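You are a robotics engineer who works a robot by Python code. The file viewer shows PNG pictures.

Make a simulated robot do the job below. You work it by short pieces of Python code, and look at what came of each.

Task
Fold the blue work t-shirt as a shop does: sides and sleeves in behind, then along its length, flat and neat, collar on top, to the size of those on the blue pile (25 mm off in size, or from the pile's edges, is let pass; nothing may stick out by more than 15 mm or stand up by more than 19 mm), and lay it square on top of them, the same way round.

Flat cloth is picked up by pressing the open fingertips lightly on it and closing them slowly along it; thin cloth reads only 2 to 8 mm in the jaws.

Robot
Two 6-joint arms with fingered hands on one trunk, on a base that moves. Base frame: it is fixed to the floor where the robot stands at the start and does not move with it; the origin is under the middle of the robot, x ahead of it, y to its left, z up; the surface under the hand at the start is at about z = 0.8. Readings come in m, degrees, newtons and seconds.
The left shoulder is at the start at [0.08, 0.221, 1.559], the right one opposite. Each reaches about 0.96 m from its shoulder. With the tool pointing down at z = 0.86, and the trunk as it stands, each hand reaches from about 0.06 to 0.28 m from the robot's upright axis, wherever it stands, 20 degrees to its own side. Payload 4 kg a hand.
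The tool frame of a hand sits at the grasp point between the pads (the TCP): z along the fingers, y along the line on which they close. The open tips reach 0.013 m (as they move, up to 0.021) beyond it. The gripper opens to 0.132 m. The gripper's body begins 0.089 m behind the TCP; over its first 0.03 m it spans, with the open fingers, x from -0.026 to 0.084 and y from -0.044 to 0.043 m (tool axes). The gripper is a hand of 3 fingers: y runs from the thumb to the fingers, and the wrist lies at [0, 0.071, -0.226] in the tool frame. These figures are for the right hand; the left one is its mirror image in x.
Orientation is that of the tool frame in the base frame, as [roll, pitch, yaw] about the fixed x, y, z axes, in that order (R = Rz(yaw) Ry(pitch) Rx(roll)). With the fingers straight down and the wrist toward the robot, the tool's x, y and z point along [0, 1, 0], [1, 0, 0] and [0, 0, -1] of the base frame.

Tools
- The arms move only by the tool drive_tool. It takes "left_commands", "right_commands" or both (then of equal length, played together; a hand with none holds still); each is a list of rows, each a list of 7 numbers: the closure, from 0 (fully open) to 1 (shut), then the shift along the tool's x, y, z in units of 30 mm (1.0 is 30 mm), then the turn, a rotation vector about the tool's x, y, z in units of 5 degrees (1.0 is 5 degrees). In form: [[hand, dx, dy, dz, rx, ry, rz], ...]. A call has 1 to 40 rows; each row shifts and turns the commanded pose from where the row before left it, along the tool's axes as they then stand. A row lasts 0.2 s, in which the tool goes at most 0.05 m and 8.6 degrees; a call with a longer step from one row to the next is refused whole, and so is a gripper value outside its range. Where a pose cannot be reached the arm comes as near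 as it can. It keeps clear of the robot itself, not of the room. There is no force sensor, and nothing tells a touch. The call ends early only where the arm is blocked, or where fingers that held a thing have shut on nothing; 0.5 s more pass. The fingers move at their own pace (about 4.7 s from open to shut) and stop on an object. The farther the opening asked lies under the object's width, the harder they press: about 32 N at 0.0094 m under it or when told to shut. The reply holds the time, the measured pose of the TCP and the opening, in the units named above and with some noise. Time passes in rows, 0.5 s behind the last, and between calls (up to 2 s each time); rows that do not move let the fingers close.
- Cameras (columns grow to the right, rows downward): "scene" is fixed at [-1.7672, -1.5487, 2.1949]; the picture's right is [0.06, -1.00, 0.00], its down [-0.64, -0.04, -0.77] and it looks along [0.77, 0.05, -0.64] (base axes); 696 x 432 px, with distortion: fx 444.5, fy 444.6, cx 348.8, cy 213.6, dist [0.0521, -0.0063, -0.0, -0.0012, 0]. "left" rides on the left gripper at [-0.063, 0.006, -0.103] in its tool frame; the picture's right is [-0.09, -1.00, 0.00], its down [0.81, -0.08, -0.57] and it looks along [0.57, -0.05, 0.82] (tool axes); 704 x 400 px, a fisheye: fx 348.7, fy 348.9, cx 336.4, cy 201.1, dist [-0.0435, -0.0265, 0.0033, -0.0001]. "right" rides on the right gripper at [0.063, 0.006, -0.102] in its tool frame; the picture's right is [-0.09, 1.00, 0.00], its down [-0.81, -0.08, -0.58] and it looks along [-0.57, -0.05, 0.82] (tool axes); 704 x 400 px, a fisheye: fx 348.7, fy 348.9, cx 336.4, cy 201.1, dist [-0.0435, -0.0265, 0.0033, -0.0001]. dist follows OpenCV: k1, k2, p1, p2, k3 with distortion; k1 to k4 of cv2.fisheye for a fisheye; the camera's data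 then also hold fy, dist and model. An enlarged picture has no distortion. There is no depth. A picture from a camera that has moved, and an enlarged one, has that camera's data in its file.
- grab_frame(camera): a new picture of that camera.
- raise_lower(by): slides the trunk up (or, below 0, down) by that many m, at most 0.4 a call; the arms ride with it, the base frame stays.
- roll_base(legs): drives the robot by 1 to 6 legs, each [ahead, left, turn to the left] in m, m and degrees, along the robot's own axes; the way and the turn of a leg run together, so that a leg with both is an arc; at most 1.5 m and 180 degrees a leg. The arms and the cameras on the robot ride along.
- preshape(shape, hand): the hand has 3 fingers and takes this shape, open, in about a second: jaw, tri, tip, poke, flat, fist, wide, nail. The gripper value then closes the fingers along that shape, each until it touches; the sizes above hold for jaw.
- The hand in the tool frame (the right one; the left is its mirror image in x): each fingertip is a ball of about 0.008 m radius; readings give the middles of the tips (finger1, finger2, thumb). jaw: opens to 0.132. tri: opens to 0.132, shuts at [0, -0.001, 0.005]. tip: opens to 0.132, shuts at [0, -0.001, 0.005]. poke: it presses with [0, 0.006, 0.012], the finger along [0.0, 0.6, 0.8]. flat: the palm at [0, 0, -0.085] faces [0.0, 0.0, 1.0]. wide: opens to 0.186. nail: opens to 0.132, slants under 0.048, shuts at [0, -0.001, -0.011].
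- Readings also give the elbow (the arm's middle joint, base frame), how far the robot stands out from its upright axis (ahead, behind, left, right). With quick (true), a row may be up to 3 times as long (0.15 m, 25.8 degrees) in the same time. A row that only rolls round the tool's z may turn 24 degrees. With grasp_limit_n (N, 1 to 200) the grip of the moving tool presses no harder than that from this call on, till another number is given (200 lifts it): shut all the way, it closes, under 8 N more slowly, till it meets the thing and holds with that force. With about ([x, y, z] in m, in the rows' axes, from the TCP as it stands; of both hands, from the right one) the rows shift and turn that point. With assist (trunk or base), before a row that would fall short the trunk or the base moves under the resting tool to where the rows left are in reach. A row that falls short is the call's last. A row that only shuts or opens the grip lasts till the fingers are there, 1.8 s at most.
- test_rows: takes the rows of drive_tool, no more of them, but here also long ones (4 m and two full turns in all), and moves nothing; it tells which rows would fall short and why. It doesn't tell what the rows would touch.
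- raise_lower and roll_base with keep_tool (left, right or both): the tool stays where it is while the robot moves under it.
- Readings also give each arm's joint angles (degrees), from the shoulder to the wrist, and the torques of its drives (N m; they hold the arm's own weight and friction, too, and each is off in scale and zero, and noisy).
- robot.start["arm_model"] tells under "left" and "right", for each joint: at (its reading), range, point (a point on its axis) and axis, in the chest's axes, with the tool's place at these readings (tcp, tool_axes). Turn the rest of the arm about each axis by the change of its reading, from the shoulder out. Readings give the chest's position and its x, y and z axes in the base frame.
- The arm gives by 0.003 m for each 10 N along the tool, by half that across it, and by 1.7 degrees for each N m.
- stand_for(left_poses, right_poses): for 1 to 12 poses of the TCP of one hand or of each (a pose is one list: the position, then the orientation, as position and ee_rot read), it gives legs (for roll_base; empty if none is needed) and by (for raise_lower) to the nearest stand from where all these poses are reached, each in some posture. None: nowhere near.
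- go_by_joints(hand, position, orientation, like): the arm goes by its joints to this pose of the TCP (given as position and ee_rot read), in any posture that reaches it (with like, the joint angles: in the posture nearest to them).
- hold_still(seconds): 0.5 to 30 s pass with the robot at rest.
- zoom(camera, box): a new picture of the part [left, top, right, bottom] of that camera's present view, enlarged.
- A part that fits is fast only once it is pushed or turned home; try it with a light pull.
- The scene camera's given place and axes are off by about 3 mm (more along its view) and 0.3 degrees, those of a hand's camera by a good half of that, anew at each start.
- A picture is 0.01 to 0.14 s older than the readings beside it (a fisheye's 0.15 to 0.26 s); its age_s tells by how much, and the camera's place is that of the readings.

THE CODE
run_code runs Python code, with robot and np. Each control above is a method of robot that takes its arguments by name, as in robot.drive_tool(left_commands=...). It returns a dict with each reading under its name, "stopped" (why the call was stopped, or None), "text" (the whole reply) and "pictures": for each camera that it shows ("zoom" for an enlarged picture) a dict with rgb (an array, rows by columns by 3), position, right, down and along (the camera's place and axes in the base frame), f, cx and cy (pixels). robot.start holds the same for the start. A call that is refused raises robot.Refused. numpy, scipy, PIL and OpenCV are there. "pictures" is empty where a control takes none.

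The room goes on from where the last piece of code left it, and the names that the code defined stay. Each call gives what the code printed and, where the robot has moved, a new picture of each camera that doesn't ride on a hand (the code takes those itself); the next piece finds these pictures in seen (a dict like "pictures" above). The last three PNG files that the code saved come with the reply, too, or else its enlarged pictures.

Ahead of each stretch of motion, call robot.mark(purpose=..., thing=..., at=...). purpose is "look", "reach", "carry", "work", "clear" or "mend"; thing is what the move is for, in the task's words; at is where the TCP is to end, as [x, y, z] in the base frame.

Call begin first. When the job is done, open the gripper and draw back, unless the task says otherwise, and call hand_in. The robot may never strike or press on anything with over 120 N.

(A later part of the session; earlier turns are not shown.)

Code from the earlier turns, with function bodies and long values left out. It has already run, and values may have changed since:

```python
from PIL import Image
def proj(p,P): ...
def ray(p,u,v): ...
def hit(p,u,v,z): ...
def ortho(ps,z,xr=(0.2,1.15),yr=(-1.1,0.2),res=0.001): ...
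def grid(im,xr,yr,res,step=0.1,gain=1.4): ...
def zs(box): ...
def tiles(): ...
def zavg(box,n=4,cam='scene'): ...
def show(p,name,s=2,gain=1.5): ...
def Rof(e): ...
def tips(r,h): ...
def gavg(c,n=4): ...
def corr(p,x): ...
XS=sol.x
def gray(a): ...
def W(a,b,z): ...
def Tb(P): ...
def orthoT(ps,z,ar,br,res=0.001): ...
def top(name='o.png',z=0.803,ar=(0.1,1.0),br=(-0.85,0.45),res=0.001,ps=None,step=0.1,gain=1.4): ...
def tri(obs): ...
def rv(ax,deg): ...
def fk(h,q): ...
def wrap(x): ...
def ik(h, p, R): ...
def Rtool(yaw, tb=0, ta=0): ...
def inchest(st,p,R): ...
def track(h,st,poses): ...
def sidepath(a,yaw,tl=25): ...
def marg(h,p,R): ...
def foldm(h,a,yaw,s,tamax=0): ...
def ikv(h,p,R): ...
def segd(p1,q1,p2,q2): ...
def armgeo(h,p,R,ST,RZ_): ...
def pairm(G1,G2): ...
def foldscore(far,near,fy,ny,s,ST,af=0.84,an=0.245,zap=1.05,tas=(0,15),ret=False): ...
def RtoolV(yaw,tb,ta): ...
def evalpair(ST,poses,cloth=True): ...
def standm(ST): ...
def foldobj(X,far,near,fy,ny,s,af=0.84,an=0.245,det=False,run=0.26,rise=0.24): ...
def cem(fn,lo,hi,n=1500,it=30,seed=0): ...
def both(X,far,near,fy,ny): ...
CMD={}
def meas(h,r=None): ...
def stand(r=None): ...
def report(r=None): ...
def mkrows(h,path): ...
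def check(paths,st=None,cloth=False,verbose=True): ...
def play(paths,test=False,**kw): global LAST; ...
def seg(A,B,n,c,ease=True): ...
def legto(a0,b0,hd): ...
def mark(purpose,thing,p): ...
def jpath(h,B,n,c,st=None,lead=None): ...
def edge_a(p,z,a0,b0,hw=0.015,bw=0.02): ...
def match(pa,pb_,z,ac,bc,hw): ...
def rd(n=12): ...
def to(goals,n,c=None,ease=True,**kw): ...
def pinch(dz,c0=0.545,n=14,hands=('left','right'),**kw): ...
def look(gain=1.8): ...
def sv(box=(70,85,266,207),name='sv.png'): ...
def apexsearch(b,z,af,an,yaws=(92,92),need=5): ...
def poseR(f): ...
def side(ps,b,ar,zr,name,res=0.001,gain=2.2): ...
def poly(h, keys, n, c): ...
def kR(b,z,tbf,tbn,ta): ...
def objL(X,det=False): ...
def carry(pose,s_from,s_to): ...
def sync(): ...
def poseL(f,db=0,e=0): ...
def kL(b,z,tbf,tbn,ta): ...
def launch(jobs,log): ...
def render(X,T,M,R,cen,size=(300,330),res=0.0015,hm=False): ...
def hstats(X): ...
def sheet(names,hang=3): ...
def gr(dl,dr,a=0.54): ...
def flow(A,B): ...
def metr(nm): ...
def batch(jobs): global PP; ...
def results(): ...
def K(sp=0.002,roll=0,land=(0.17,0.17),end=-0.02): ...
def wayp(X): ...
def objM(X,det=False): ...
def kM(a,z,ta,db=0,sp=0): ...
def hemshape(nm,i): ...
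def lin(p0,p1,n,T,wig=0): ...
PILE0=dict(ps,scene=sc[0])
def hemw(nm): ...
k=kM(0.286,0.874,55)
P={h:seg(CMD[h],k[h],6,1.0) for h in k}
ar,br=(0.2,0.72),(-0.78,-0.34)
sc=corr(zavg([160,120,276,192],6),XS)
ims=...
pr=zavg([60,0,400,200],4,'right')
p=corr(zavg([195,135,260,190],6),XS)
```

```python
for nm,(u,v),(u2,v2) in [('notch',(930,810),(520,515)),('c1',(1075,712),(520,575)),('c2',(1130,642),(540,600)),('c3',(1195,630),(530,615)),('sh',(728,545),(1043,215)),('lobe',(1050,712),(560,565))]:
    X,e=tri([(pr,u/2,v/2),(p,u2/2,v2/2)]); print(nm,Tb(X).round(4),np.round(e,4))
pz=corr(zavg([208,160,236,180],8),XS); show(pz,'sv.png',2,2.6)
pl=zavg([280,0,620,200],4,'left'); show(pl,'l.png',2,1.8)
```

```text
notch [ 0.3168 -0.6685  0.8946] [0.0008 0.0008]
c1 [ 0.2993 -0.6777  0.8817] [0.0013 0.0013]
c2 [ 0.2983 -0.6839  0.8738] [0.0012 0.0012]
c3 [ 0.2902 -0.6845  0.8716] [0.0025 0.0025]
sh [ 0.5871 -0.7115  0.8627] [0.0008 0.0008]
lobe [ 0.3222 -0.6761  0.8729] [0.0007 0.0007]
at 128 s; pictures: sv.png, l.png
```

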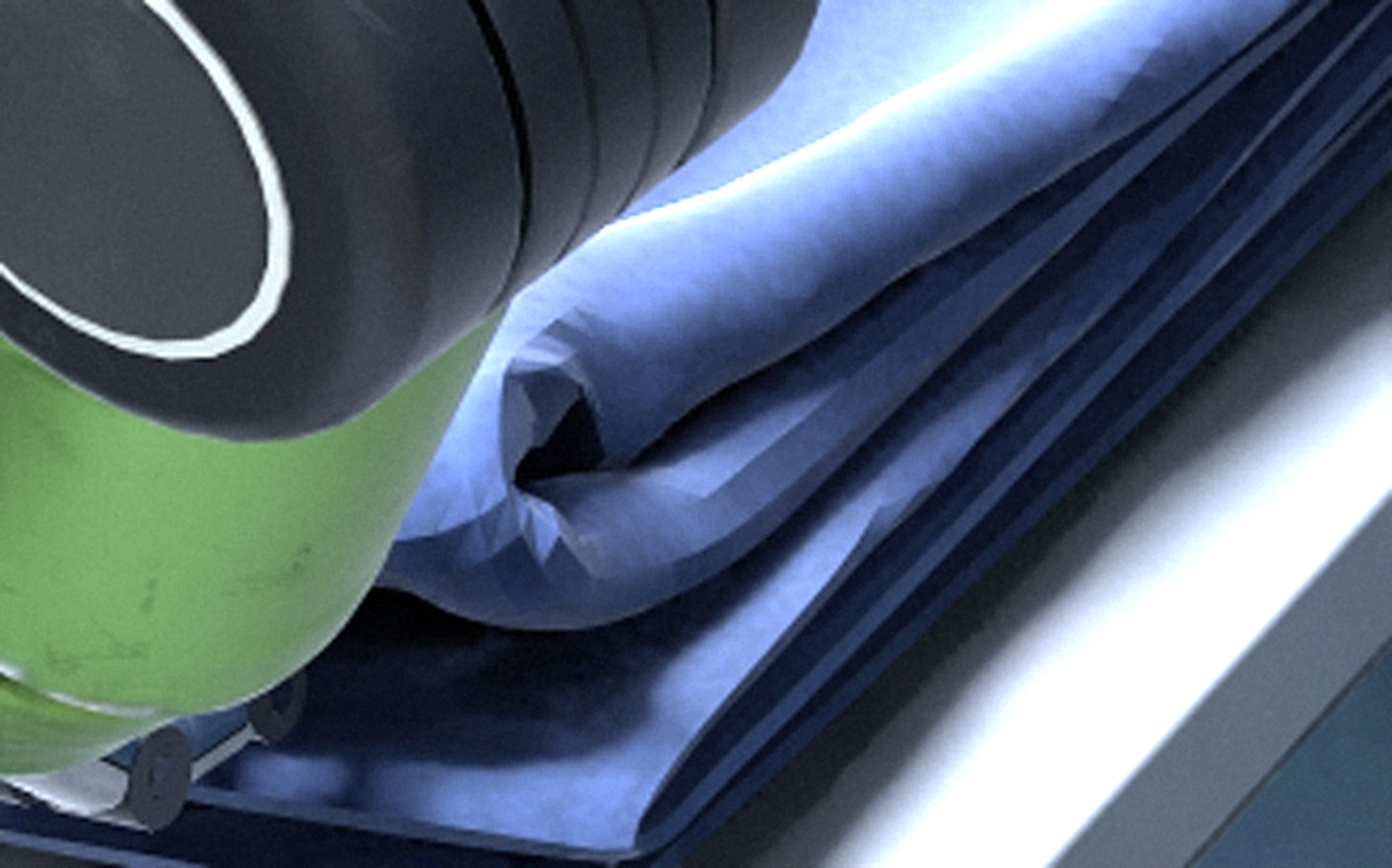

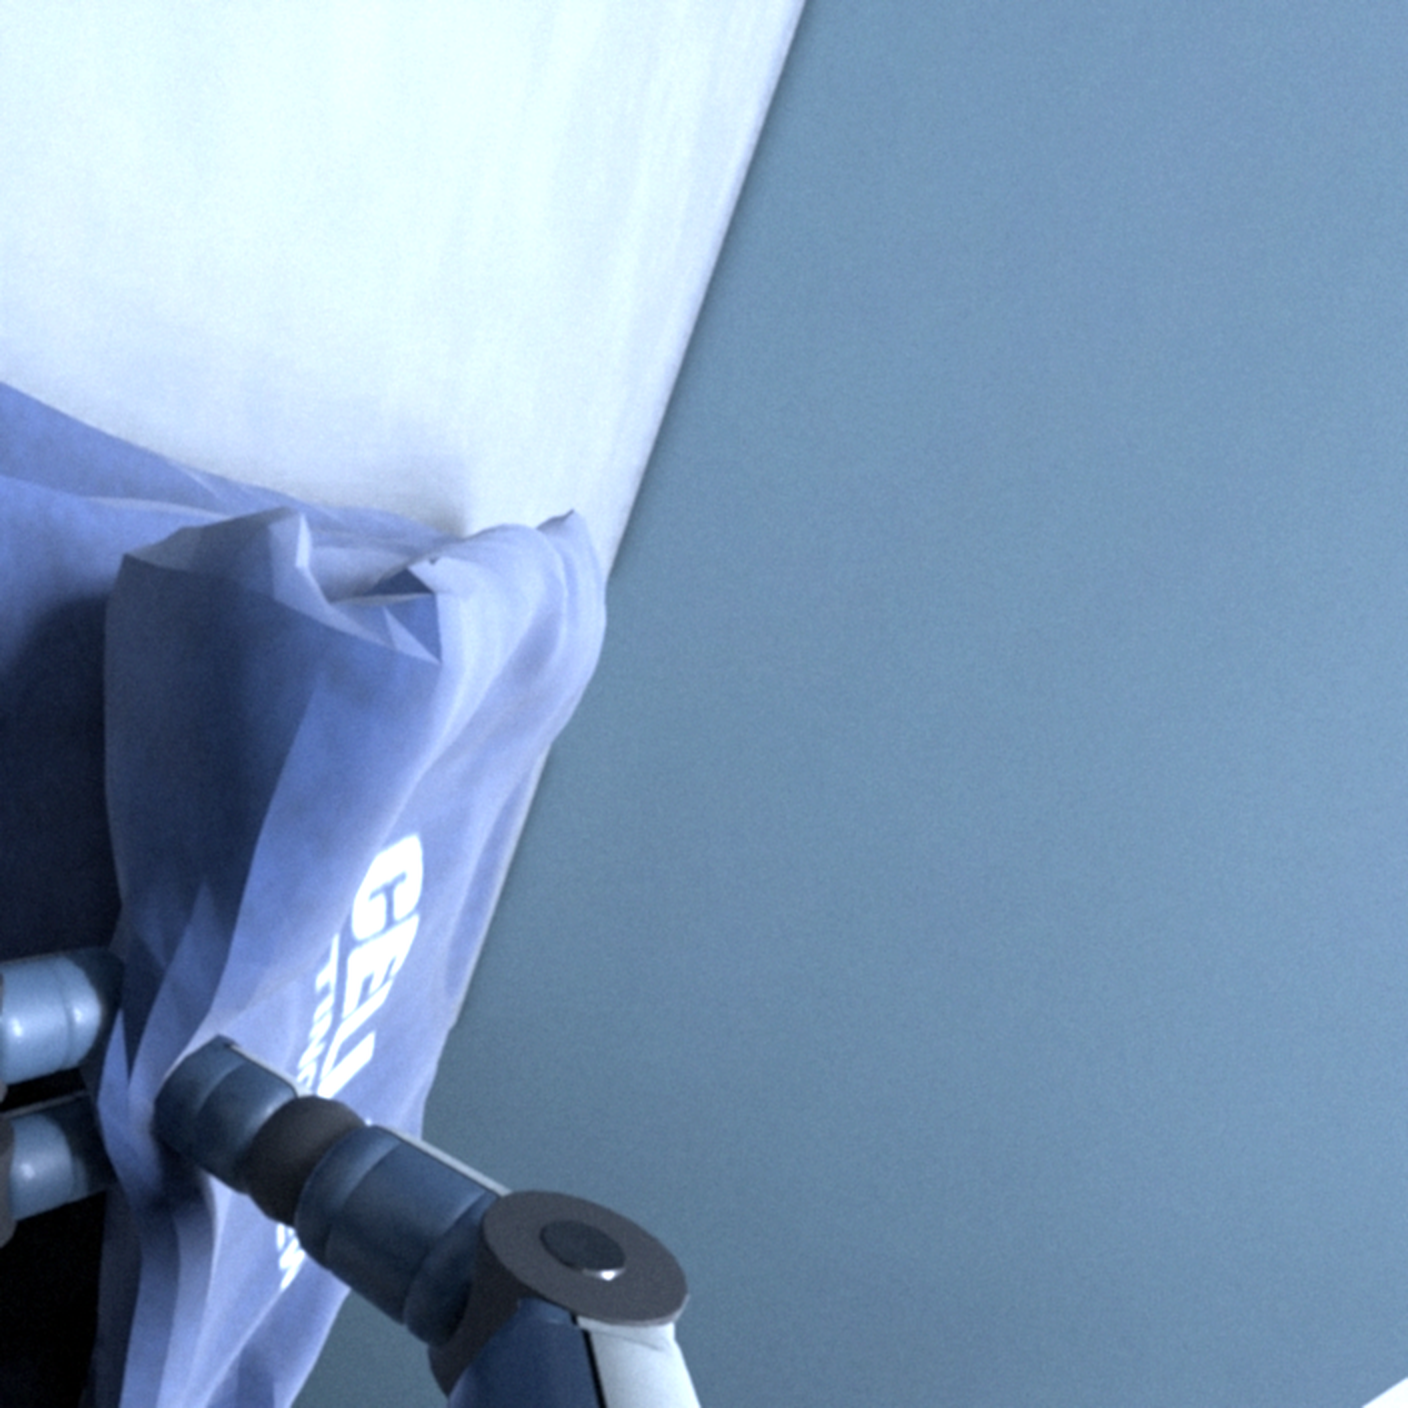

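```python
mark('clear','blue work t-shirt',(0.276,-0.475,0.905))
P={}
k1=kM(0.283,0.874,52); k2=kM(0.270,0.878,46,sp=0.004); k3=kM(0.276,0.905,33,sp=0.028)
for h in ('left','right'):
    a=seg(CMD[h],k1[h],5,1.0); a=[(x[0],x[1],c) for x,c in zip(a,(0.9,0.84,0.78,0.73,0.68))]
    b=seg(k1[h],k2[h],3,0.6); b=[(x[0],x[1],c) for x,c in zip(b,(0.64,0.6,0.56))]
    P[h]=a+b+seg(k2[h],k3[h],5,0.54)
m,G=check(P); r=play(P)
p=sv(box=(160,110,280,185)); ps=look()
```

```text
margin [ 6.  6.  6.  6.  6.  6.  7.  8. 10. 13. 17. 20. 22.]
left jm [26. 26. 26. 26. 26. 25. 25. 25. 27. 30. 34. 35. 34.] 
  q_end [-66. -32.   0. 101. -81. -61. -75.]
right jm [25. 25. 25. 25. 25. 25. 24. 24. 26. 29. 33. 35. 34.] 
  q_end [-67. -32.   0. 101. -81. -64. -75.]
t 131.1 stopped None stand [-0.041 -0.566  1.     1.55 ]
left [ 0.2764 -0.4714  0.905 ] err mm [0.4 0.6 0. ] deg [-0.2 -0.1  0. ] open 0.06 tipz [0.8802 0.8792 0.9239] q [-64.8, -32.0, 0.0, 101.3, -81.9, -60.1, -75.2] tq [-0.03, -3.02, -0.62, 5.15, -1.22, -0.09, -0.13]
right [ 0.2766 -0.6554  0.9053] err mm [0.6 1.1 0.3] deg [-0.2 -0.2 -0.2] open 0.06 tipz [0.8803 0.8802 0.9231] q [-67.1, -31.5, 0.0, 101.0, -80.7, -64.5, -75.0] tq [0.15, -3.11, 0.97, 6.11, -0.89, -0.29, -0.01]
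at 131 s; pictures: scene, sv.png, hands.png
```

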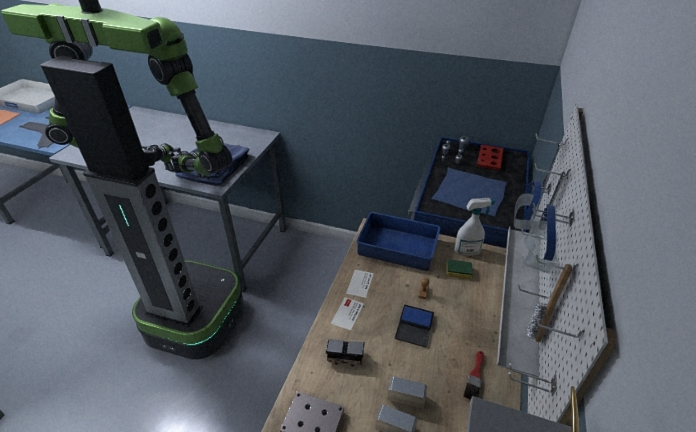

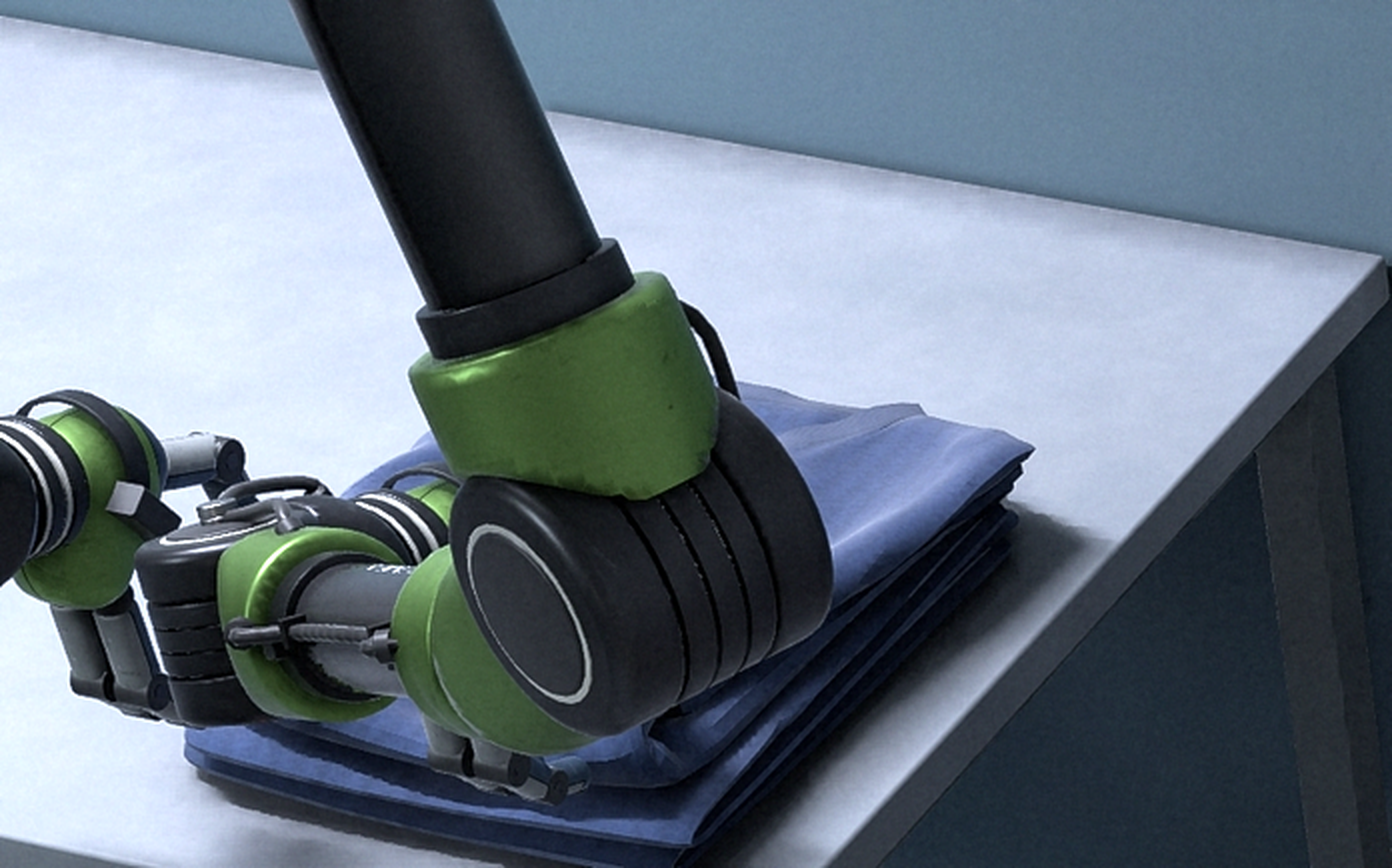

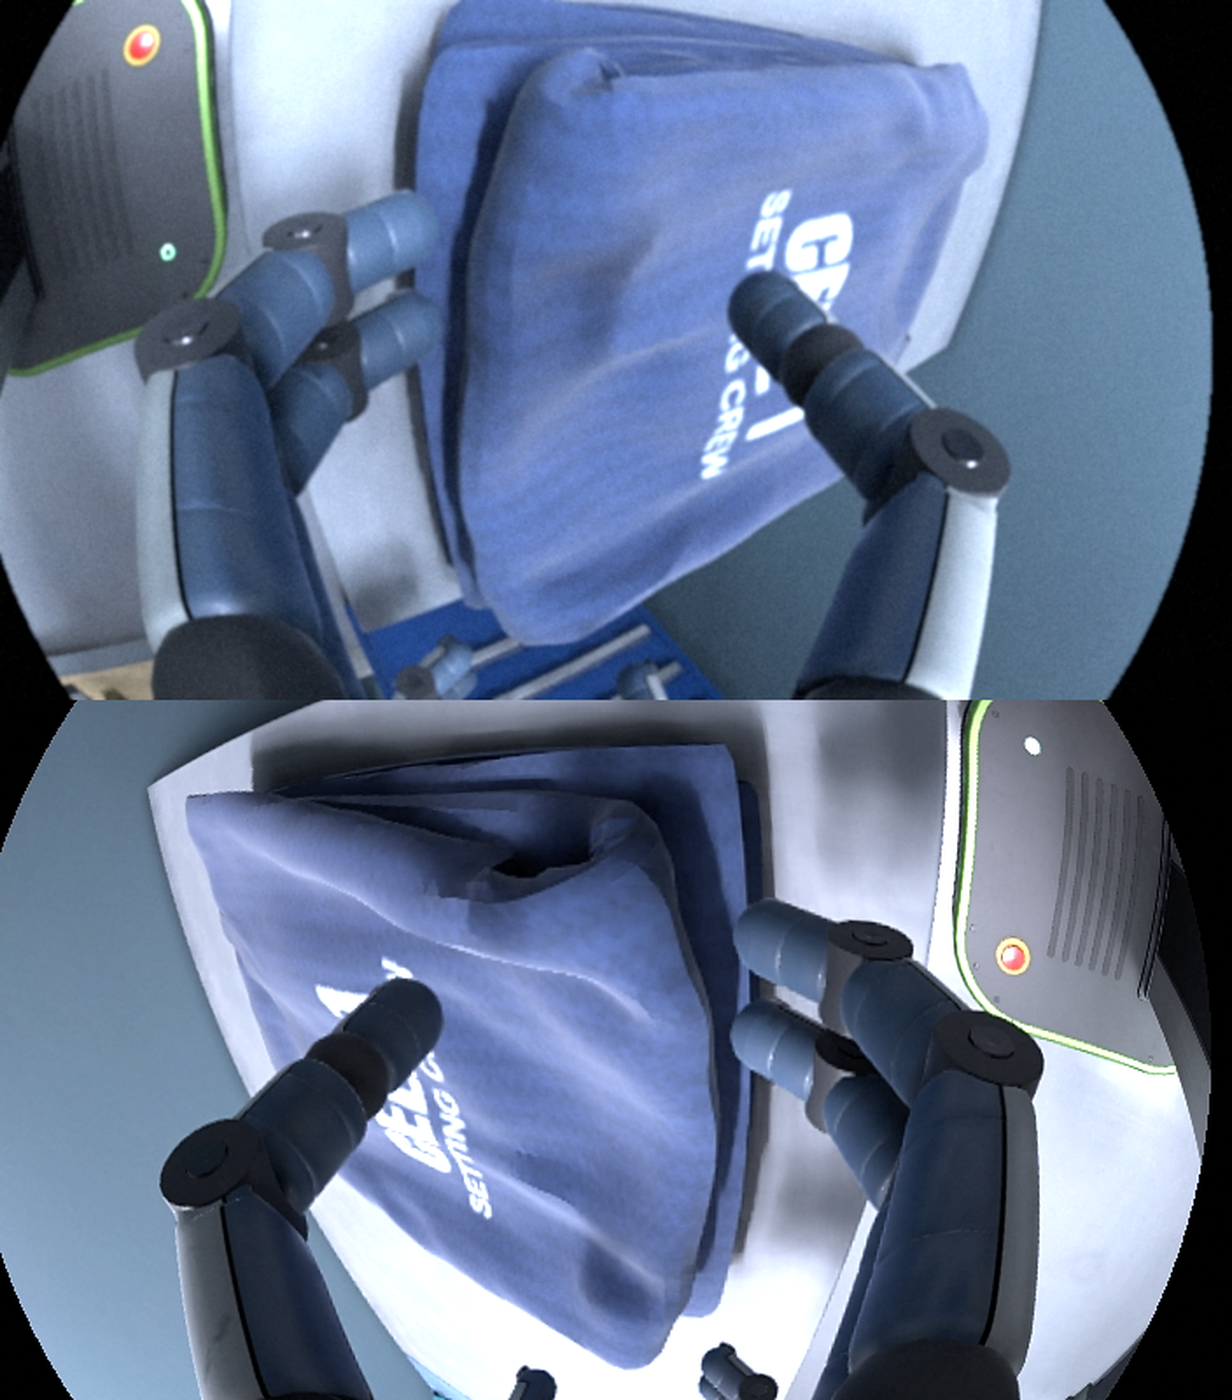

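```python
ar,br=(0.22,0.68),(-0.76,-0.36)
ps={h:gavg(h,12) for h in ('left','right')}; A1=dict(ps)
sc=corr(zavg([160,120,276,192],6),XS); A1['scene']=sc
ims=[grid(orthoT([A1[h]],0.858,ar,br,0.0006),ar,br,0.0006,0.05,1.8) for h in A1]
Image.fromarray(np.hstack([np.array(i) for i in ims])).save('o.png')
pr=zavg([80,0,460,220],6,'right'); show(pr,'r.png',2,2.0)
pl=zavg([220,0,600,220],6,'left'); show(pl,'l.png',2,1.8)
A1['zr']=pr; A1['zl']=pl
```

```text
at 131 s; pictures: r.png, l.png
```

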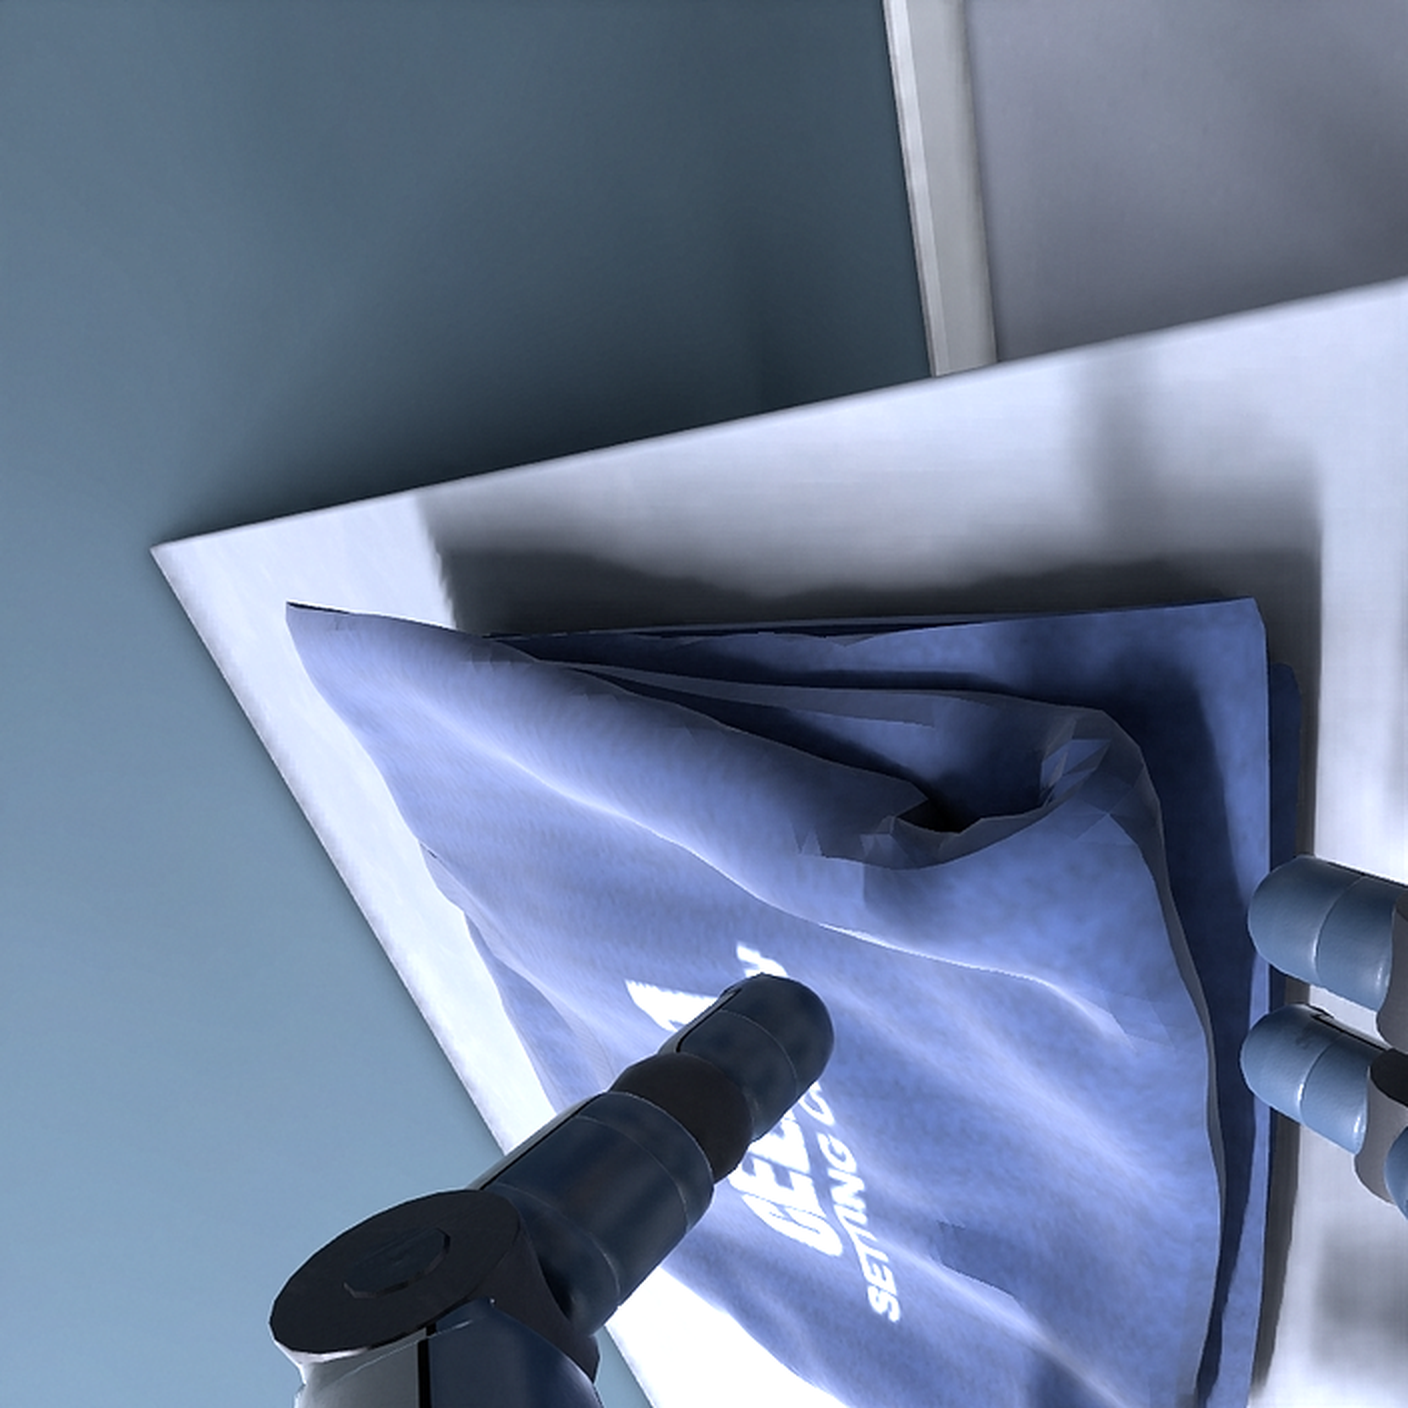

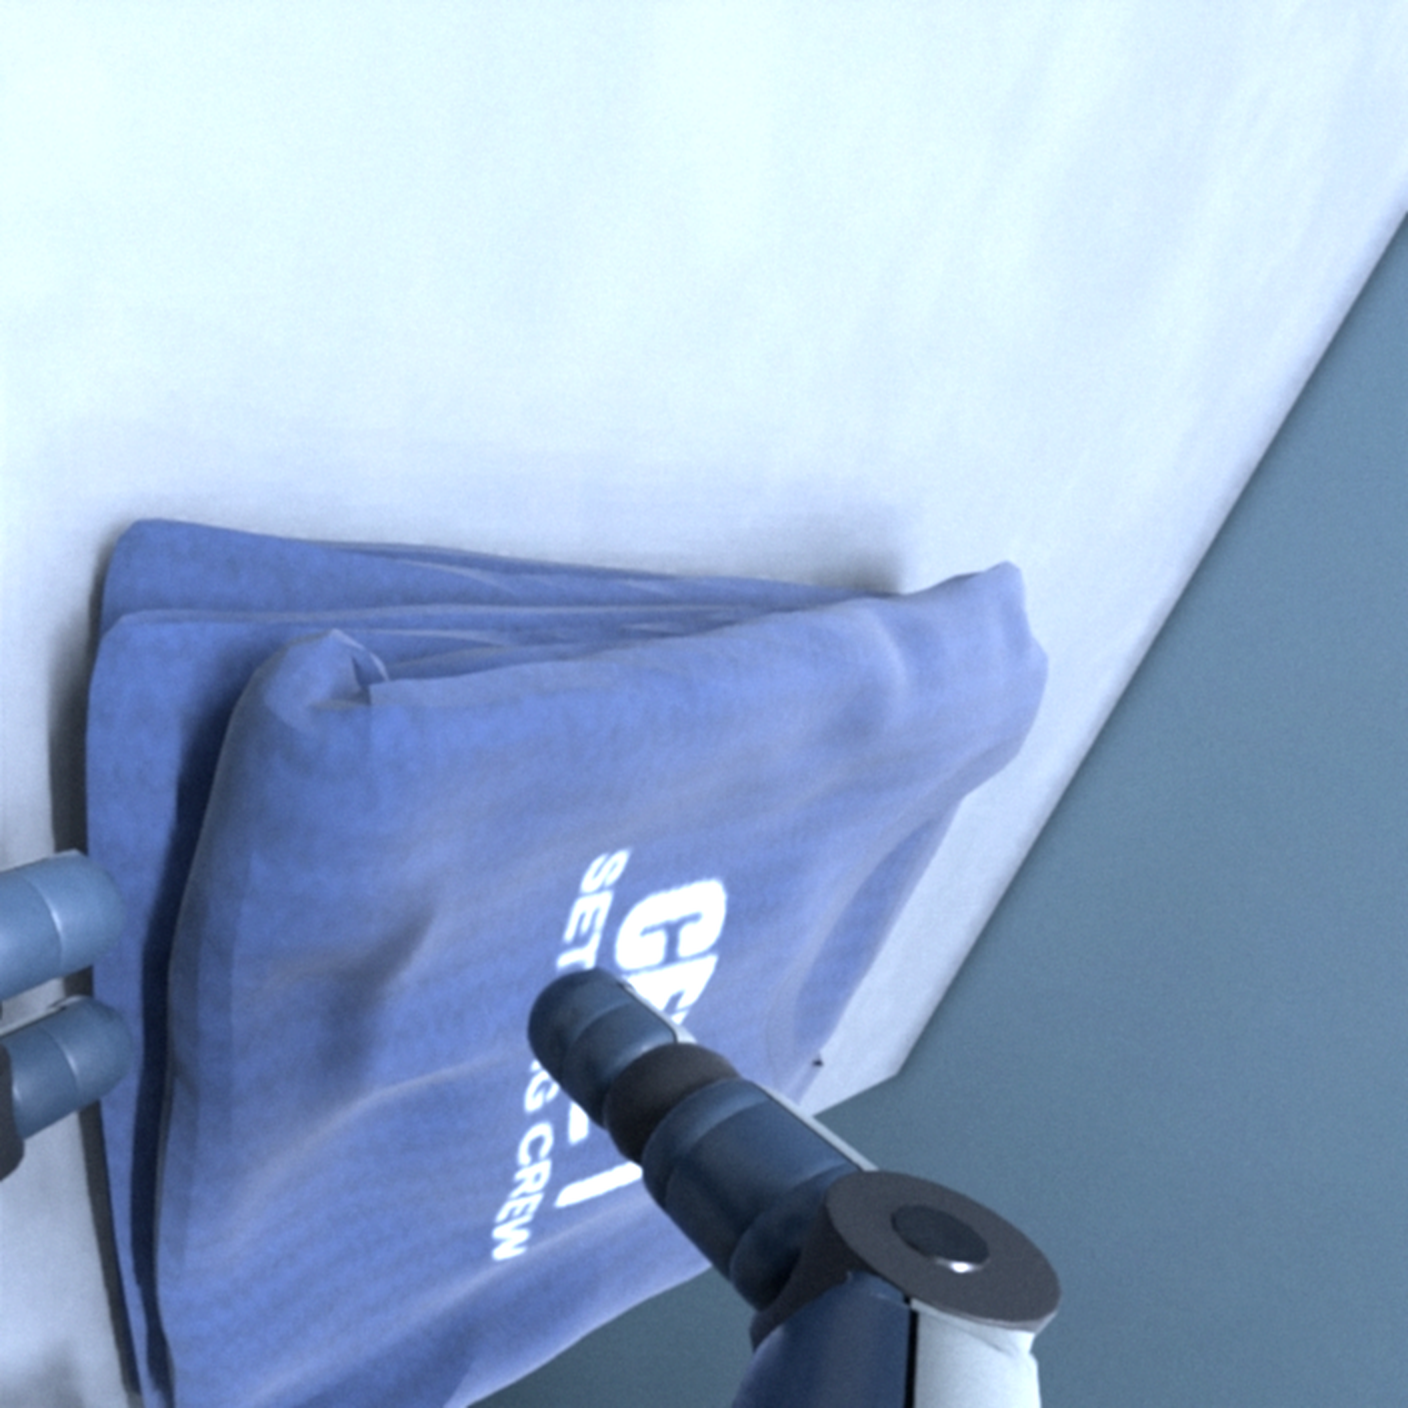

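```python
ims=[grid(orthoT([A1[h]],0.858,ar,br,0.0006),ar,br,0.0006,0.05,1.8) for h in ('left','right','scene')]
Image.fromarray(np.hstack([np.array(i) for i in ims])).save('o3.png')
pz=corr(zavg([205,150,245,182],8),XS); show(pz,'sv.png',2,2.6); A1['zs']=pz
for nm,(u,v),(u2,v2) in [('S',(890,1315),(612,852)),('W',(745,948),(498,1258)),('C',(830,1252),(700,880)),('1top',(630,985),(600,1195))]:
    X,e=tri([(pr,u/2,v/2),(pl,u2/2,v2/2)]); print(nm,Tb(X).round(4),np.round(e,4))
```

```text
S [ 0.3935 -0.4754  0.8568] [0.0005 0.0005]
W [ 0.3974 -0.6269  0.8608] [0.004 0.004]
C [ 0.4292 -0.487   0.8558] [0.0048 0.0048]
1top [ 0.4418 -0.611   0.8684] [0.0073 0.0073]
at 131 s; pictures: sv.png
```

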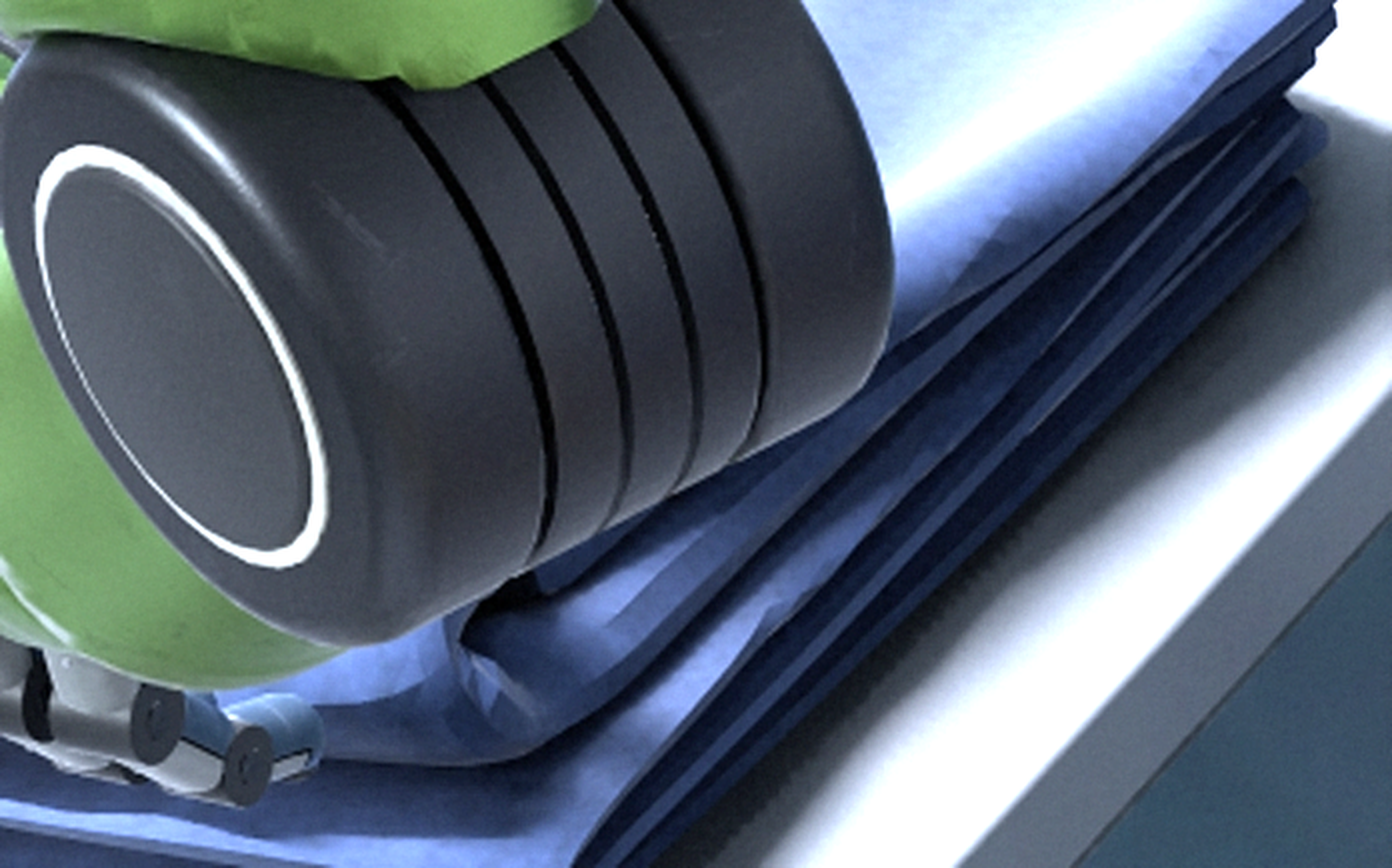

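```python
ims=[grid(orthoT([A1[h]],0.858,ar,br,0.00065),ar,br,0.00065,0.05,1.8) for h in ('left','right','scene')]
Image.fromarray(np.hstack([np.array(i) for i in ims])).save('o.png')
for nm,(u,v),(u2,v2) in [('c1',(1040,800),(458,635)),('c2',(1075,742),(500,680)),('lobe',(935,798),(545,595)),('pilecorner',(1253,600),(570,865)),('hemcorner',(1100,712),(530,750))]:
    X,e=tri([(pr,u/2,v/2),(pz,u2/2,v2/2)]); print(nm,Tb(X).round(4),np.round(e,4))
```

```text
c1 [ 0.2933 -0.6782  0.8747] [0.0002 0.0002]
c2 [ 0.2921 -0.6855  0.8662] [0.001 0.001]
lobe [ 0.3313 -0.6703  0.8574] [0.0006 0.0006]
pilecorner [ 0.276  -0.7025  0.8365] [0.0028 0.0028]
hemcorner [ 0.2982 -0.685   0.8461] [0.0002 0.0002]
at 131 s; pictures: o.png
```

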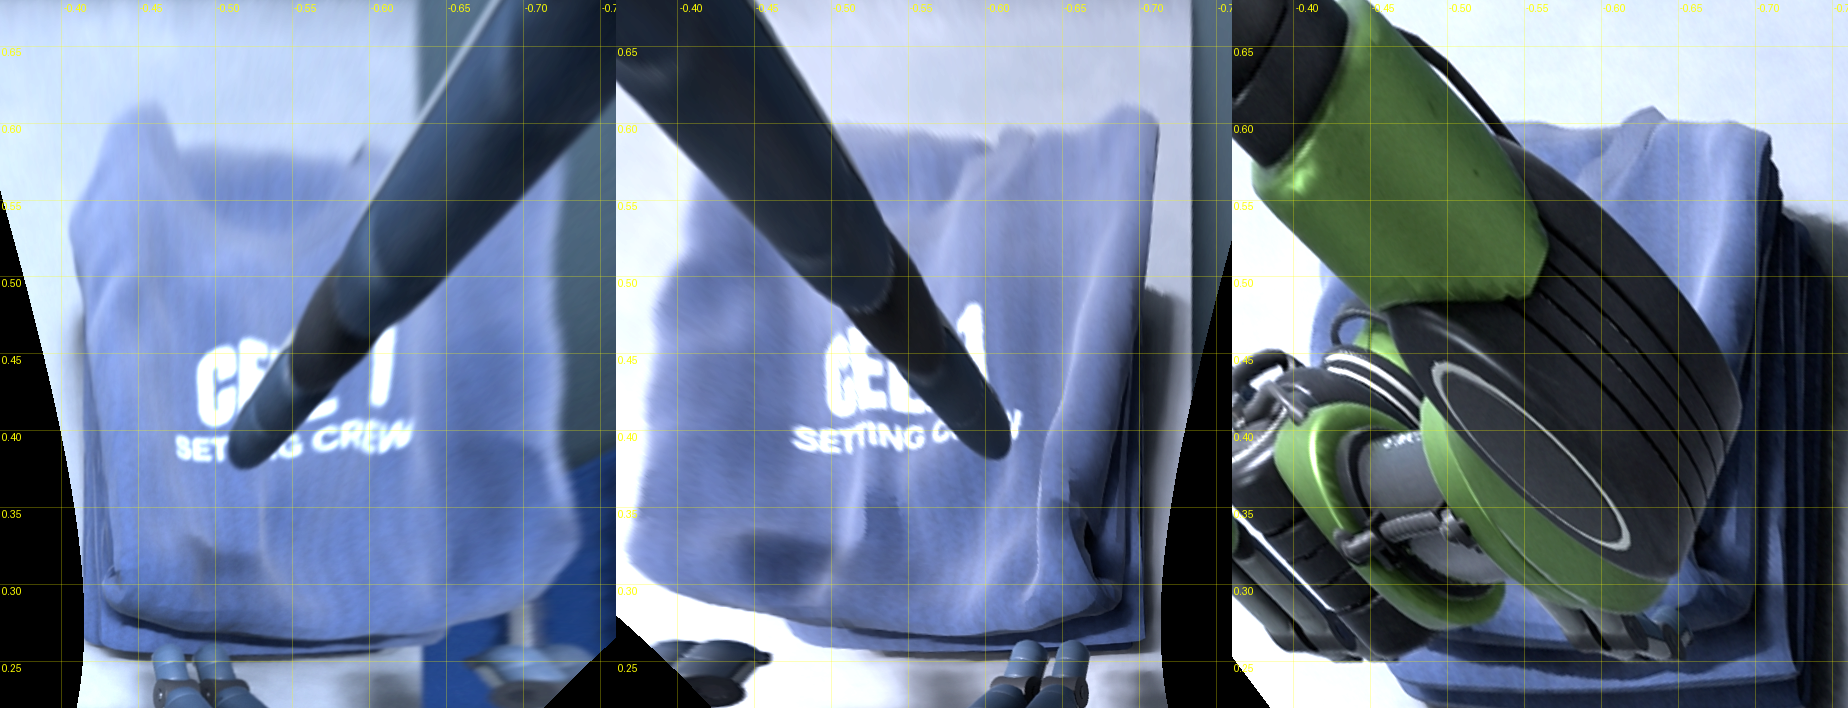

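```python
def tray(p,u,v):
    # ray in the hand's tool axes from stated mount (right hand)
    d=ray(p,u,v); C=np.stack([p['right'],p['down'],p['along']],0)@d
    return np.array([[-0.09,1,0],[-0.81,-0.08,-0.58],[-0.57,-0.05,0.82]]).T@C
cam=np.array([0.063,0.006,-0.102])
pp=PILE0['right']
for nm,(u,v),x in [('DIP',(738,937-700),0.021),('PIP',(888,1025-700),0.023),('tipside',(610,955-700),0.012),('thDIP',(468,1068-700),0.0),('thPIP',(295,1135-700),0.011)]:
    d=tray(pp,u/1.75,v/1.75); print(nm,(cam+d*(x-cam[0])/d[0]).round(4))
BL,BR=-0.44,-0.672
for ta in (0,8,15):
    keys=[kM(a,0.86,ta) for a in (0.29,0.33,0.38,0.43,0.48,0.53,0.58,0.61)]
    print(ta); m,G=check({h:[(k[h][0],k[h][1],1) for k in keys] for h in ('left','right')})
```

```text
DIP [ 0.021   0.0272 -0.0118]
PIP [ 0.023   0.0403 -0.0434]
tipside [0.012  0.0058 0.003 ]
thDIP [ 0.     -0.0218 -0.0136]
thPIP [ 0.011  -0.0421 -0.0429]
0
margin [31. 26. 20. 16. 13. 11. 11. 11.]
left jm [32. 26. 20. 16. 13. 11. 11. 11.] 
  q_end [ -12.   27.    0.   44.  -13.  -32. -161.]
right jm [39. 31. 25. 20. 17. 15. 14. 15.] 
  q_end [ -12.   26.    0.   46.  -15.  -33. -157.]
8
margin [33. 30. 30. 24. 20. 18. 17. 17.]
left jm [33. 32. 30. 24. 20. 18. 17. 17.] 
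  q_end [ -12.   21.    0.   51.  -19.  -26. -155.]
right jm [37. 35. 33. 29. 25. 22. 21. 22.] 
  q_end [ -13.   20.    0.   53.  -23.  -27. -150.]
15
margin [31. 27. 24. 23. 22. 20. 17. 15.]
left jm [31. 27. 24. 23. 22. 20. 17. 15.] 
  q_end [ -13.   17.    0.   55.  -30.  -20. -144.]
right jm [37. 31. 28. 25. 24. 21. 19. 16.] 
  q_end [ -13.   16.    0.   56.  -34.  -21. -139.]
at 131 s; pictures: none, as the robot has not moved
```

```python
mark('reach','blue work t-shirt',(0.52,-0.43,0.955))
def kP(a,z,bl,br,ta=0,ar=None): return {'left':(np.array([a,bl,z]),Rtool(180,0,ta)),'right':(np.array([a if ar is None else ar,br,z]),Rtool(180,0,ta))}
keys=[kP(0.31,0.945,-0.462,-0.66,24),kP(0.42,0.968,-0.442,-0.675,10),kP(0.52,0.955,-0.43,-0.682,1)]
P={h:poly(h,[k[h] for k in keys],12,0.86) for h in ('left','right')}
for h in P: P[h]=[(x[0],x[1],min(0.86,0.54+0.05*(i+1))) for i,x in enumerate(P[h])]
m,G=check(P); r=play(P)
def views(zs=0.858,n=8,name='o.png'):
    V={h:gavg(h,n) for h in ('left','right')}; V['scene']=corr(zavg([160,120,276,192],4),XS)
    ar,br=(0.22,0.68),(-0.76,-0.36)
    Image.fromarray(np.hstack([np.array(grid(orthoT([V[h]],zs,ar,br,0.00065),ar,br,0.00065,0.05,1.7)) for h in V])).save(name)
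    im=np.vstack([np.clip(V[h]['rgb']*1.7,0,255).astype(np.uint8) for h in ('left','right')]); Image.fromarray(im).resize((1232,1400),Image.LANCZOS).save('hands.png')
    show(V['scene'],'sv.png',2,1.8)
    return V
A2=views()
```

```text
margin [23. 25. 26. 29. 31. 28. 19. 14. 11.  9.  7.  6.]
left jm [33. 33. 34. 33. 33. 28. 19. 14. 11.  9.  7.  6.] 
  q_end [ -13.    6.    0.   90.   -9.  -56. -166.]
right jm [33. 33. 34. 33. 33. 31. 22. 17. 14. 12. 10.  9.] 
  q_end [ -13.    5.    0.   91.  -11.  -57. -163.]
t 134.1 stopped None stand [-0.041 -0.566  1.     1.55 ]
left [ 0.5202 -0.4292  0.9553] err mm [0.2 0.8 0.3] deg [-0.1 -0.2  0. ] open 0.019 tipz [0.9493 0.9499 0.9523] q [-12.5, 5.6, 0.0, 90.6, -9.0, -55.9, -166.2] tq [-0.38, 11.77, -0.49, 6.3, -0.43, 0.57, -0.12]
right [ 0.5211 -0.6812  0.9558] err mm [1.1 0.8 0.8] deg [-0.  -0.1  0. ] open 0.0197 tipz [0.9501 0.9506 0.9517] q [-13.7, 5.4, 0.0, 91.1, -11.5, -56.6, -162.4] tq [-0.41, 10.6, 0.56, 6.48, -0.18, 0.55, -0.02]
at 134 s; pictures: scene, o.png, hands.png, sv.png
```

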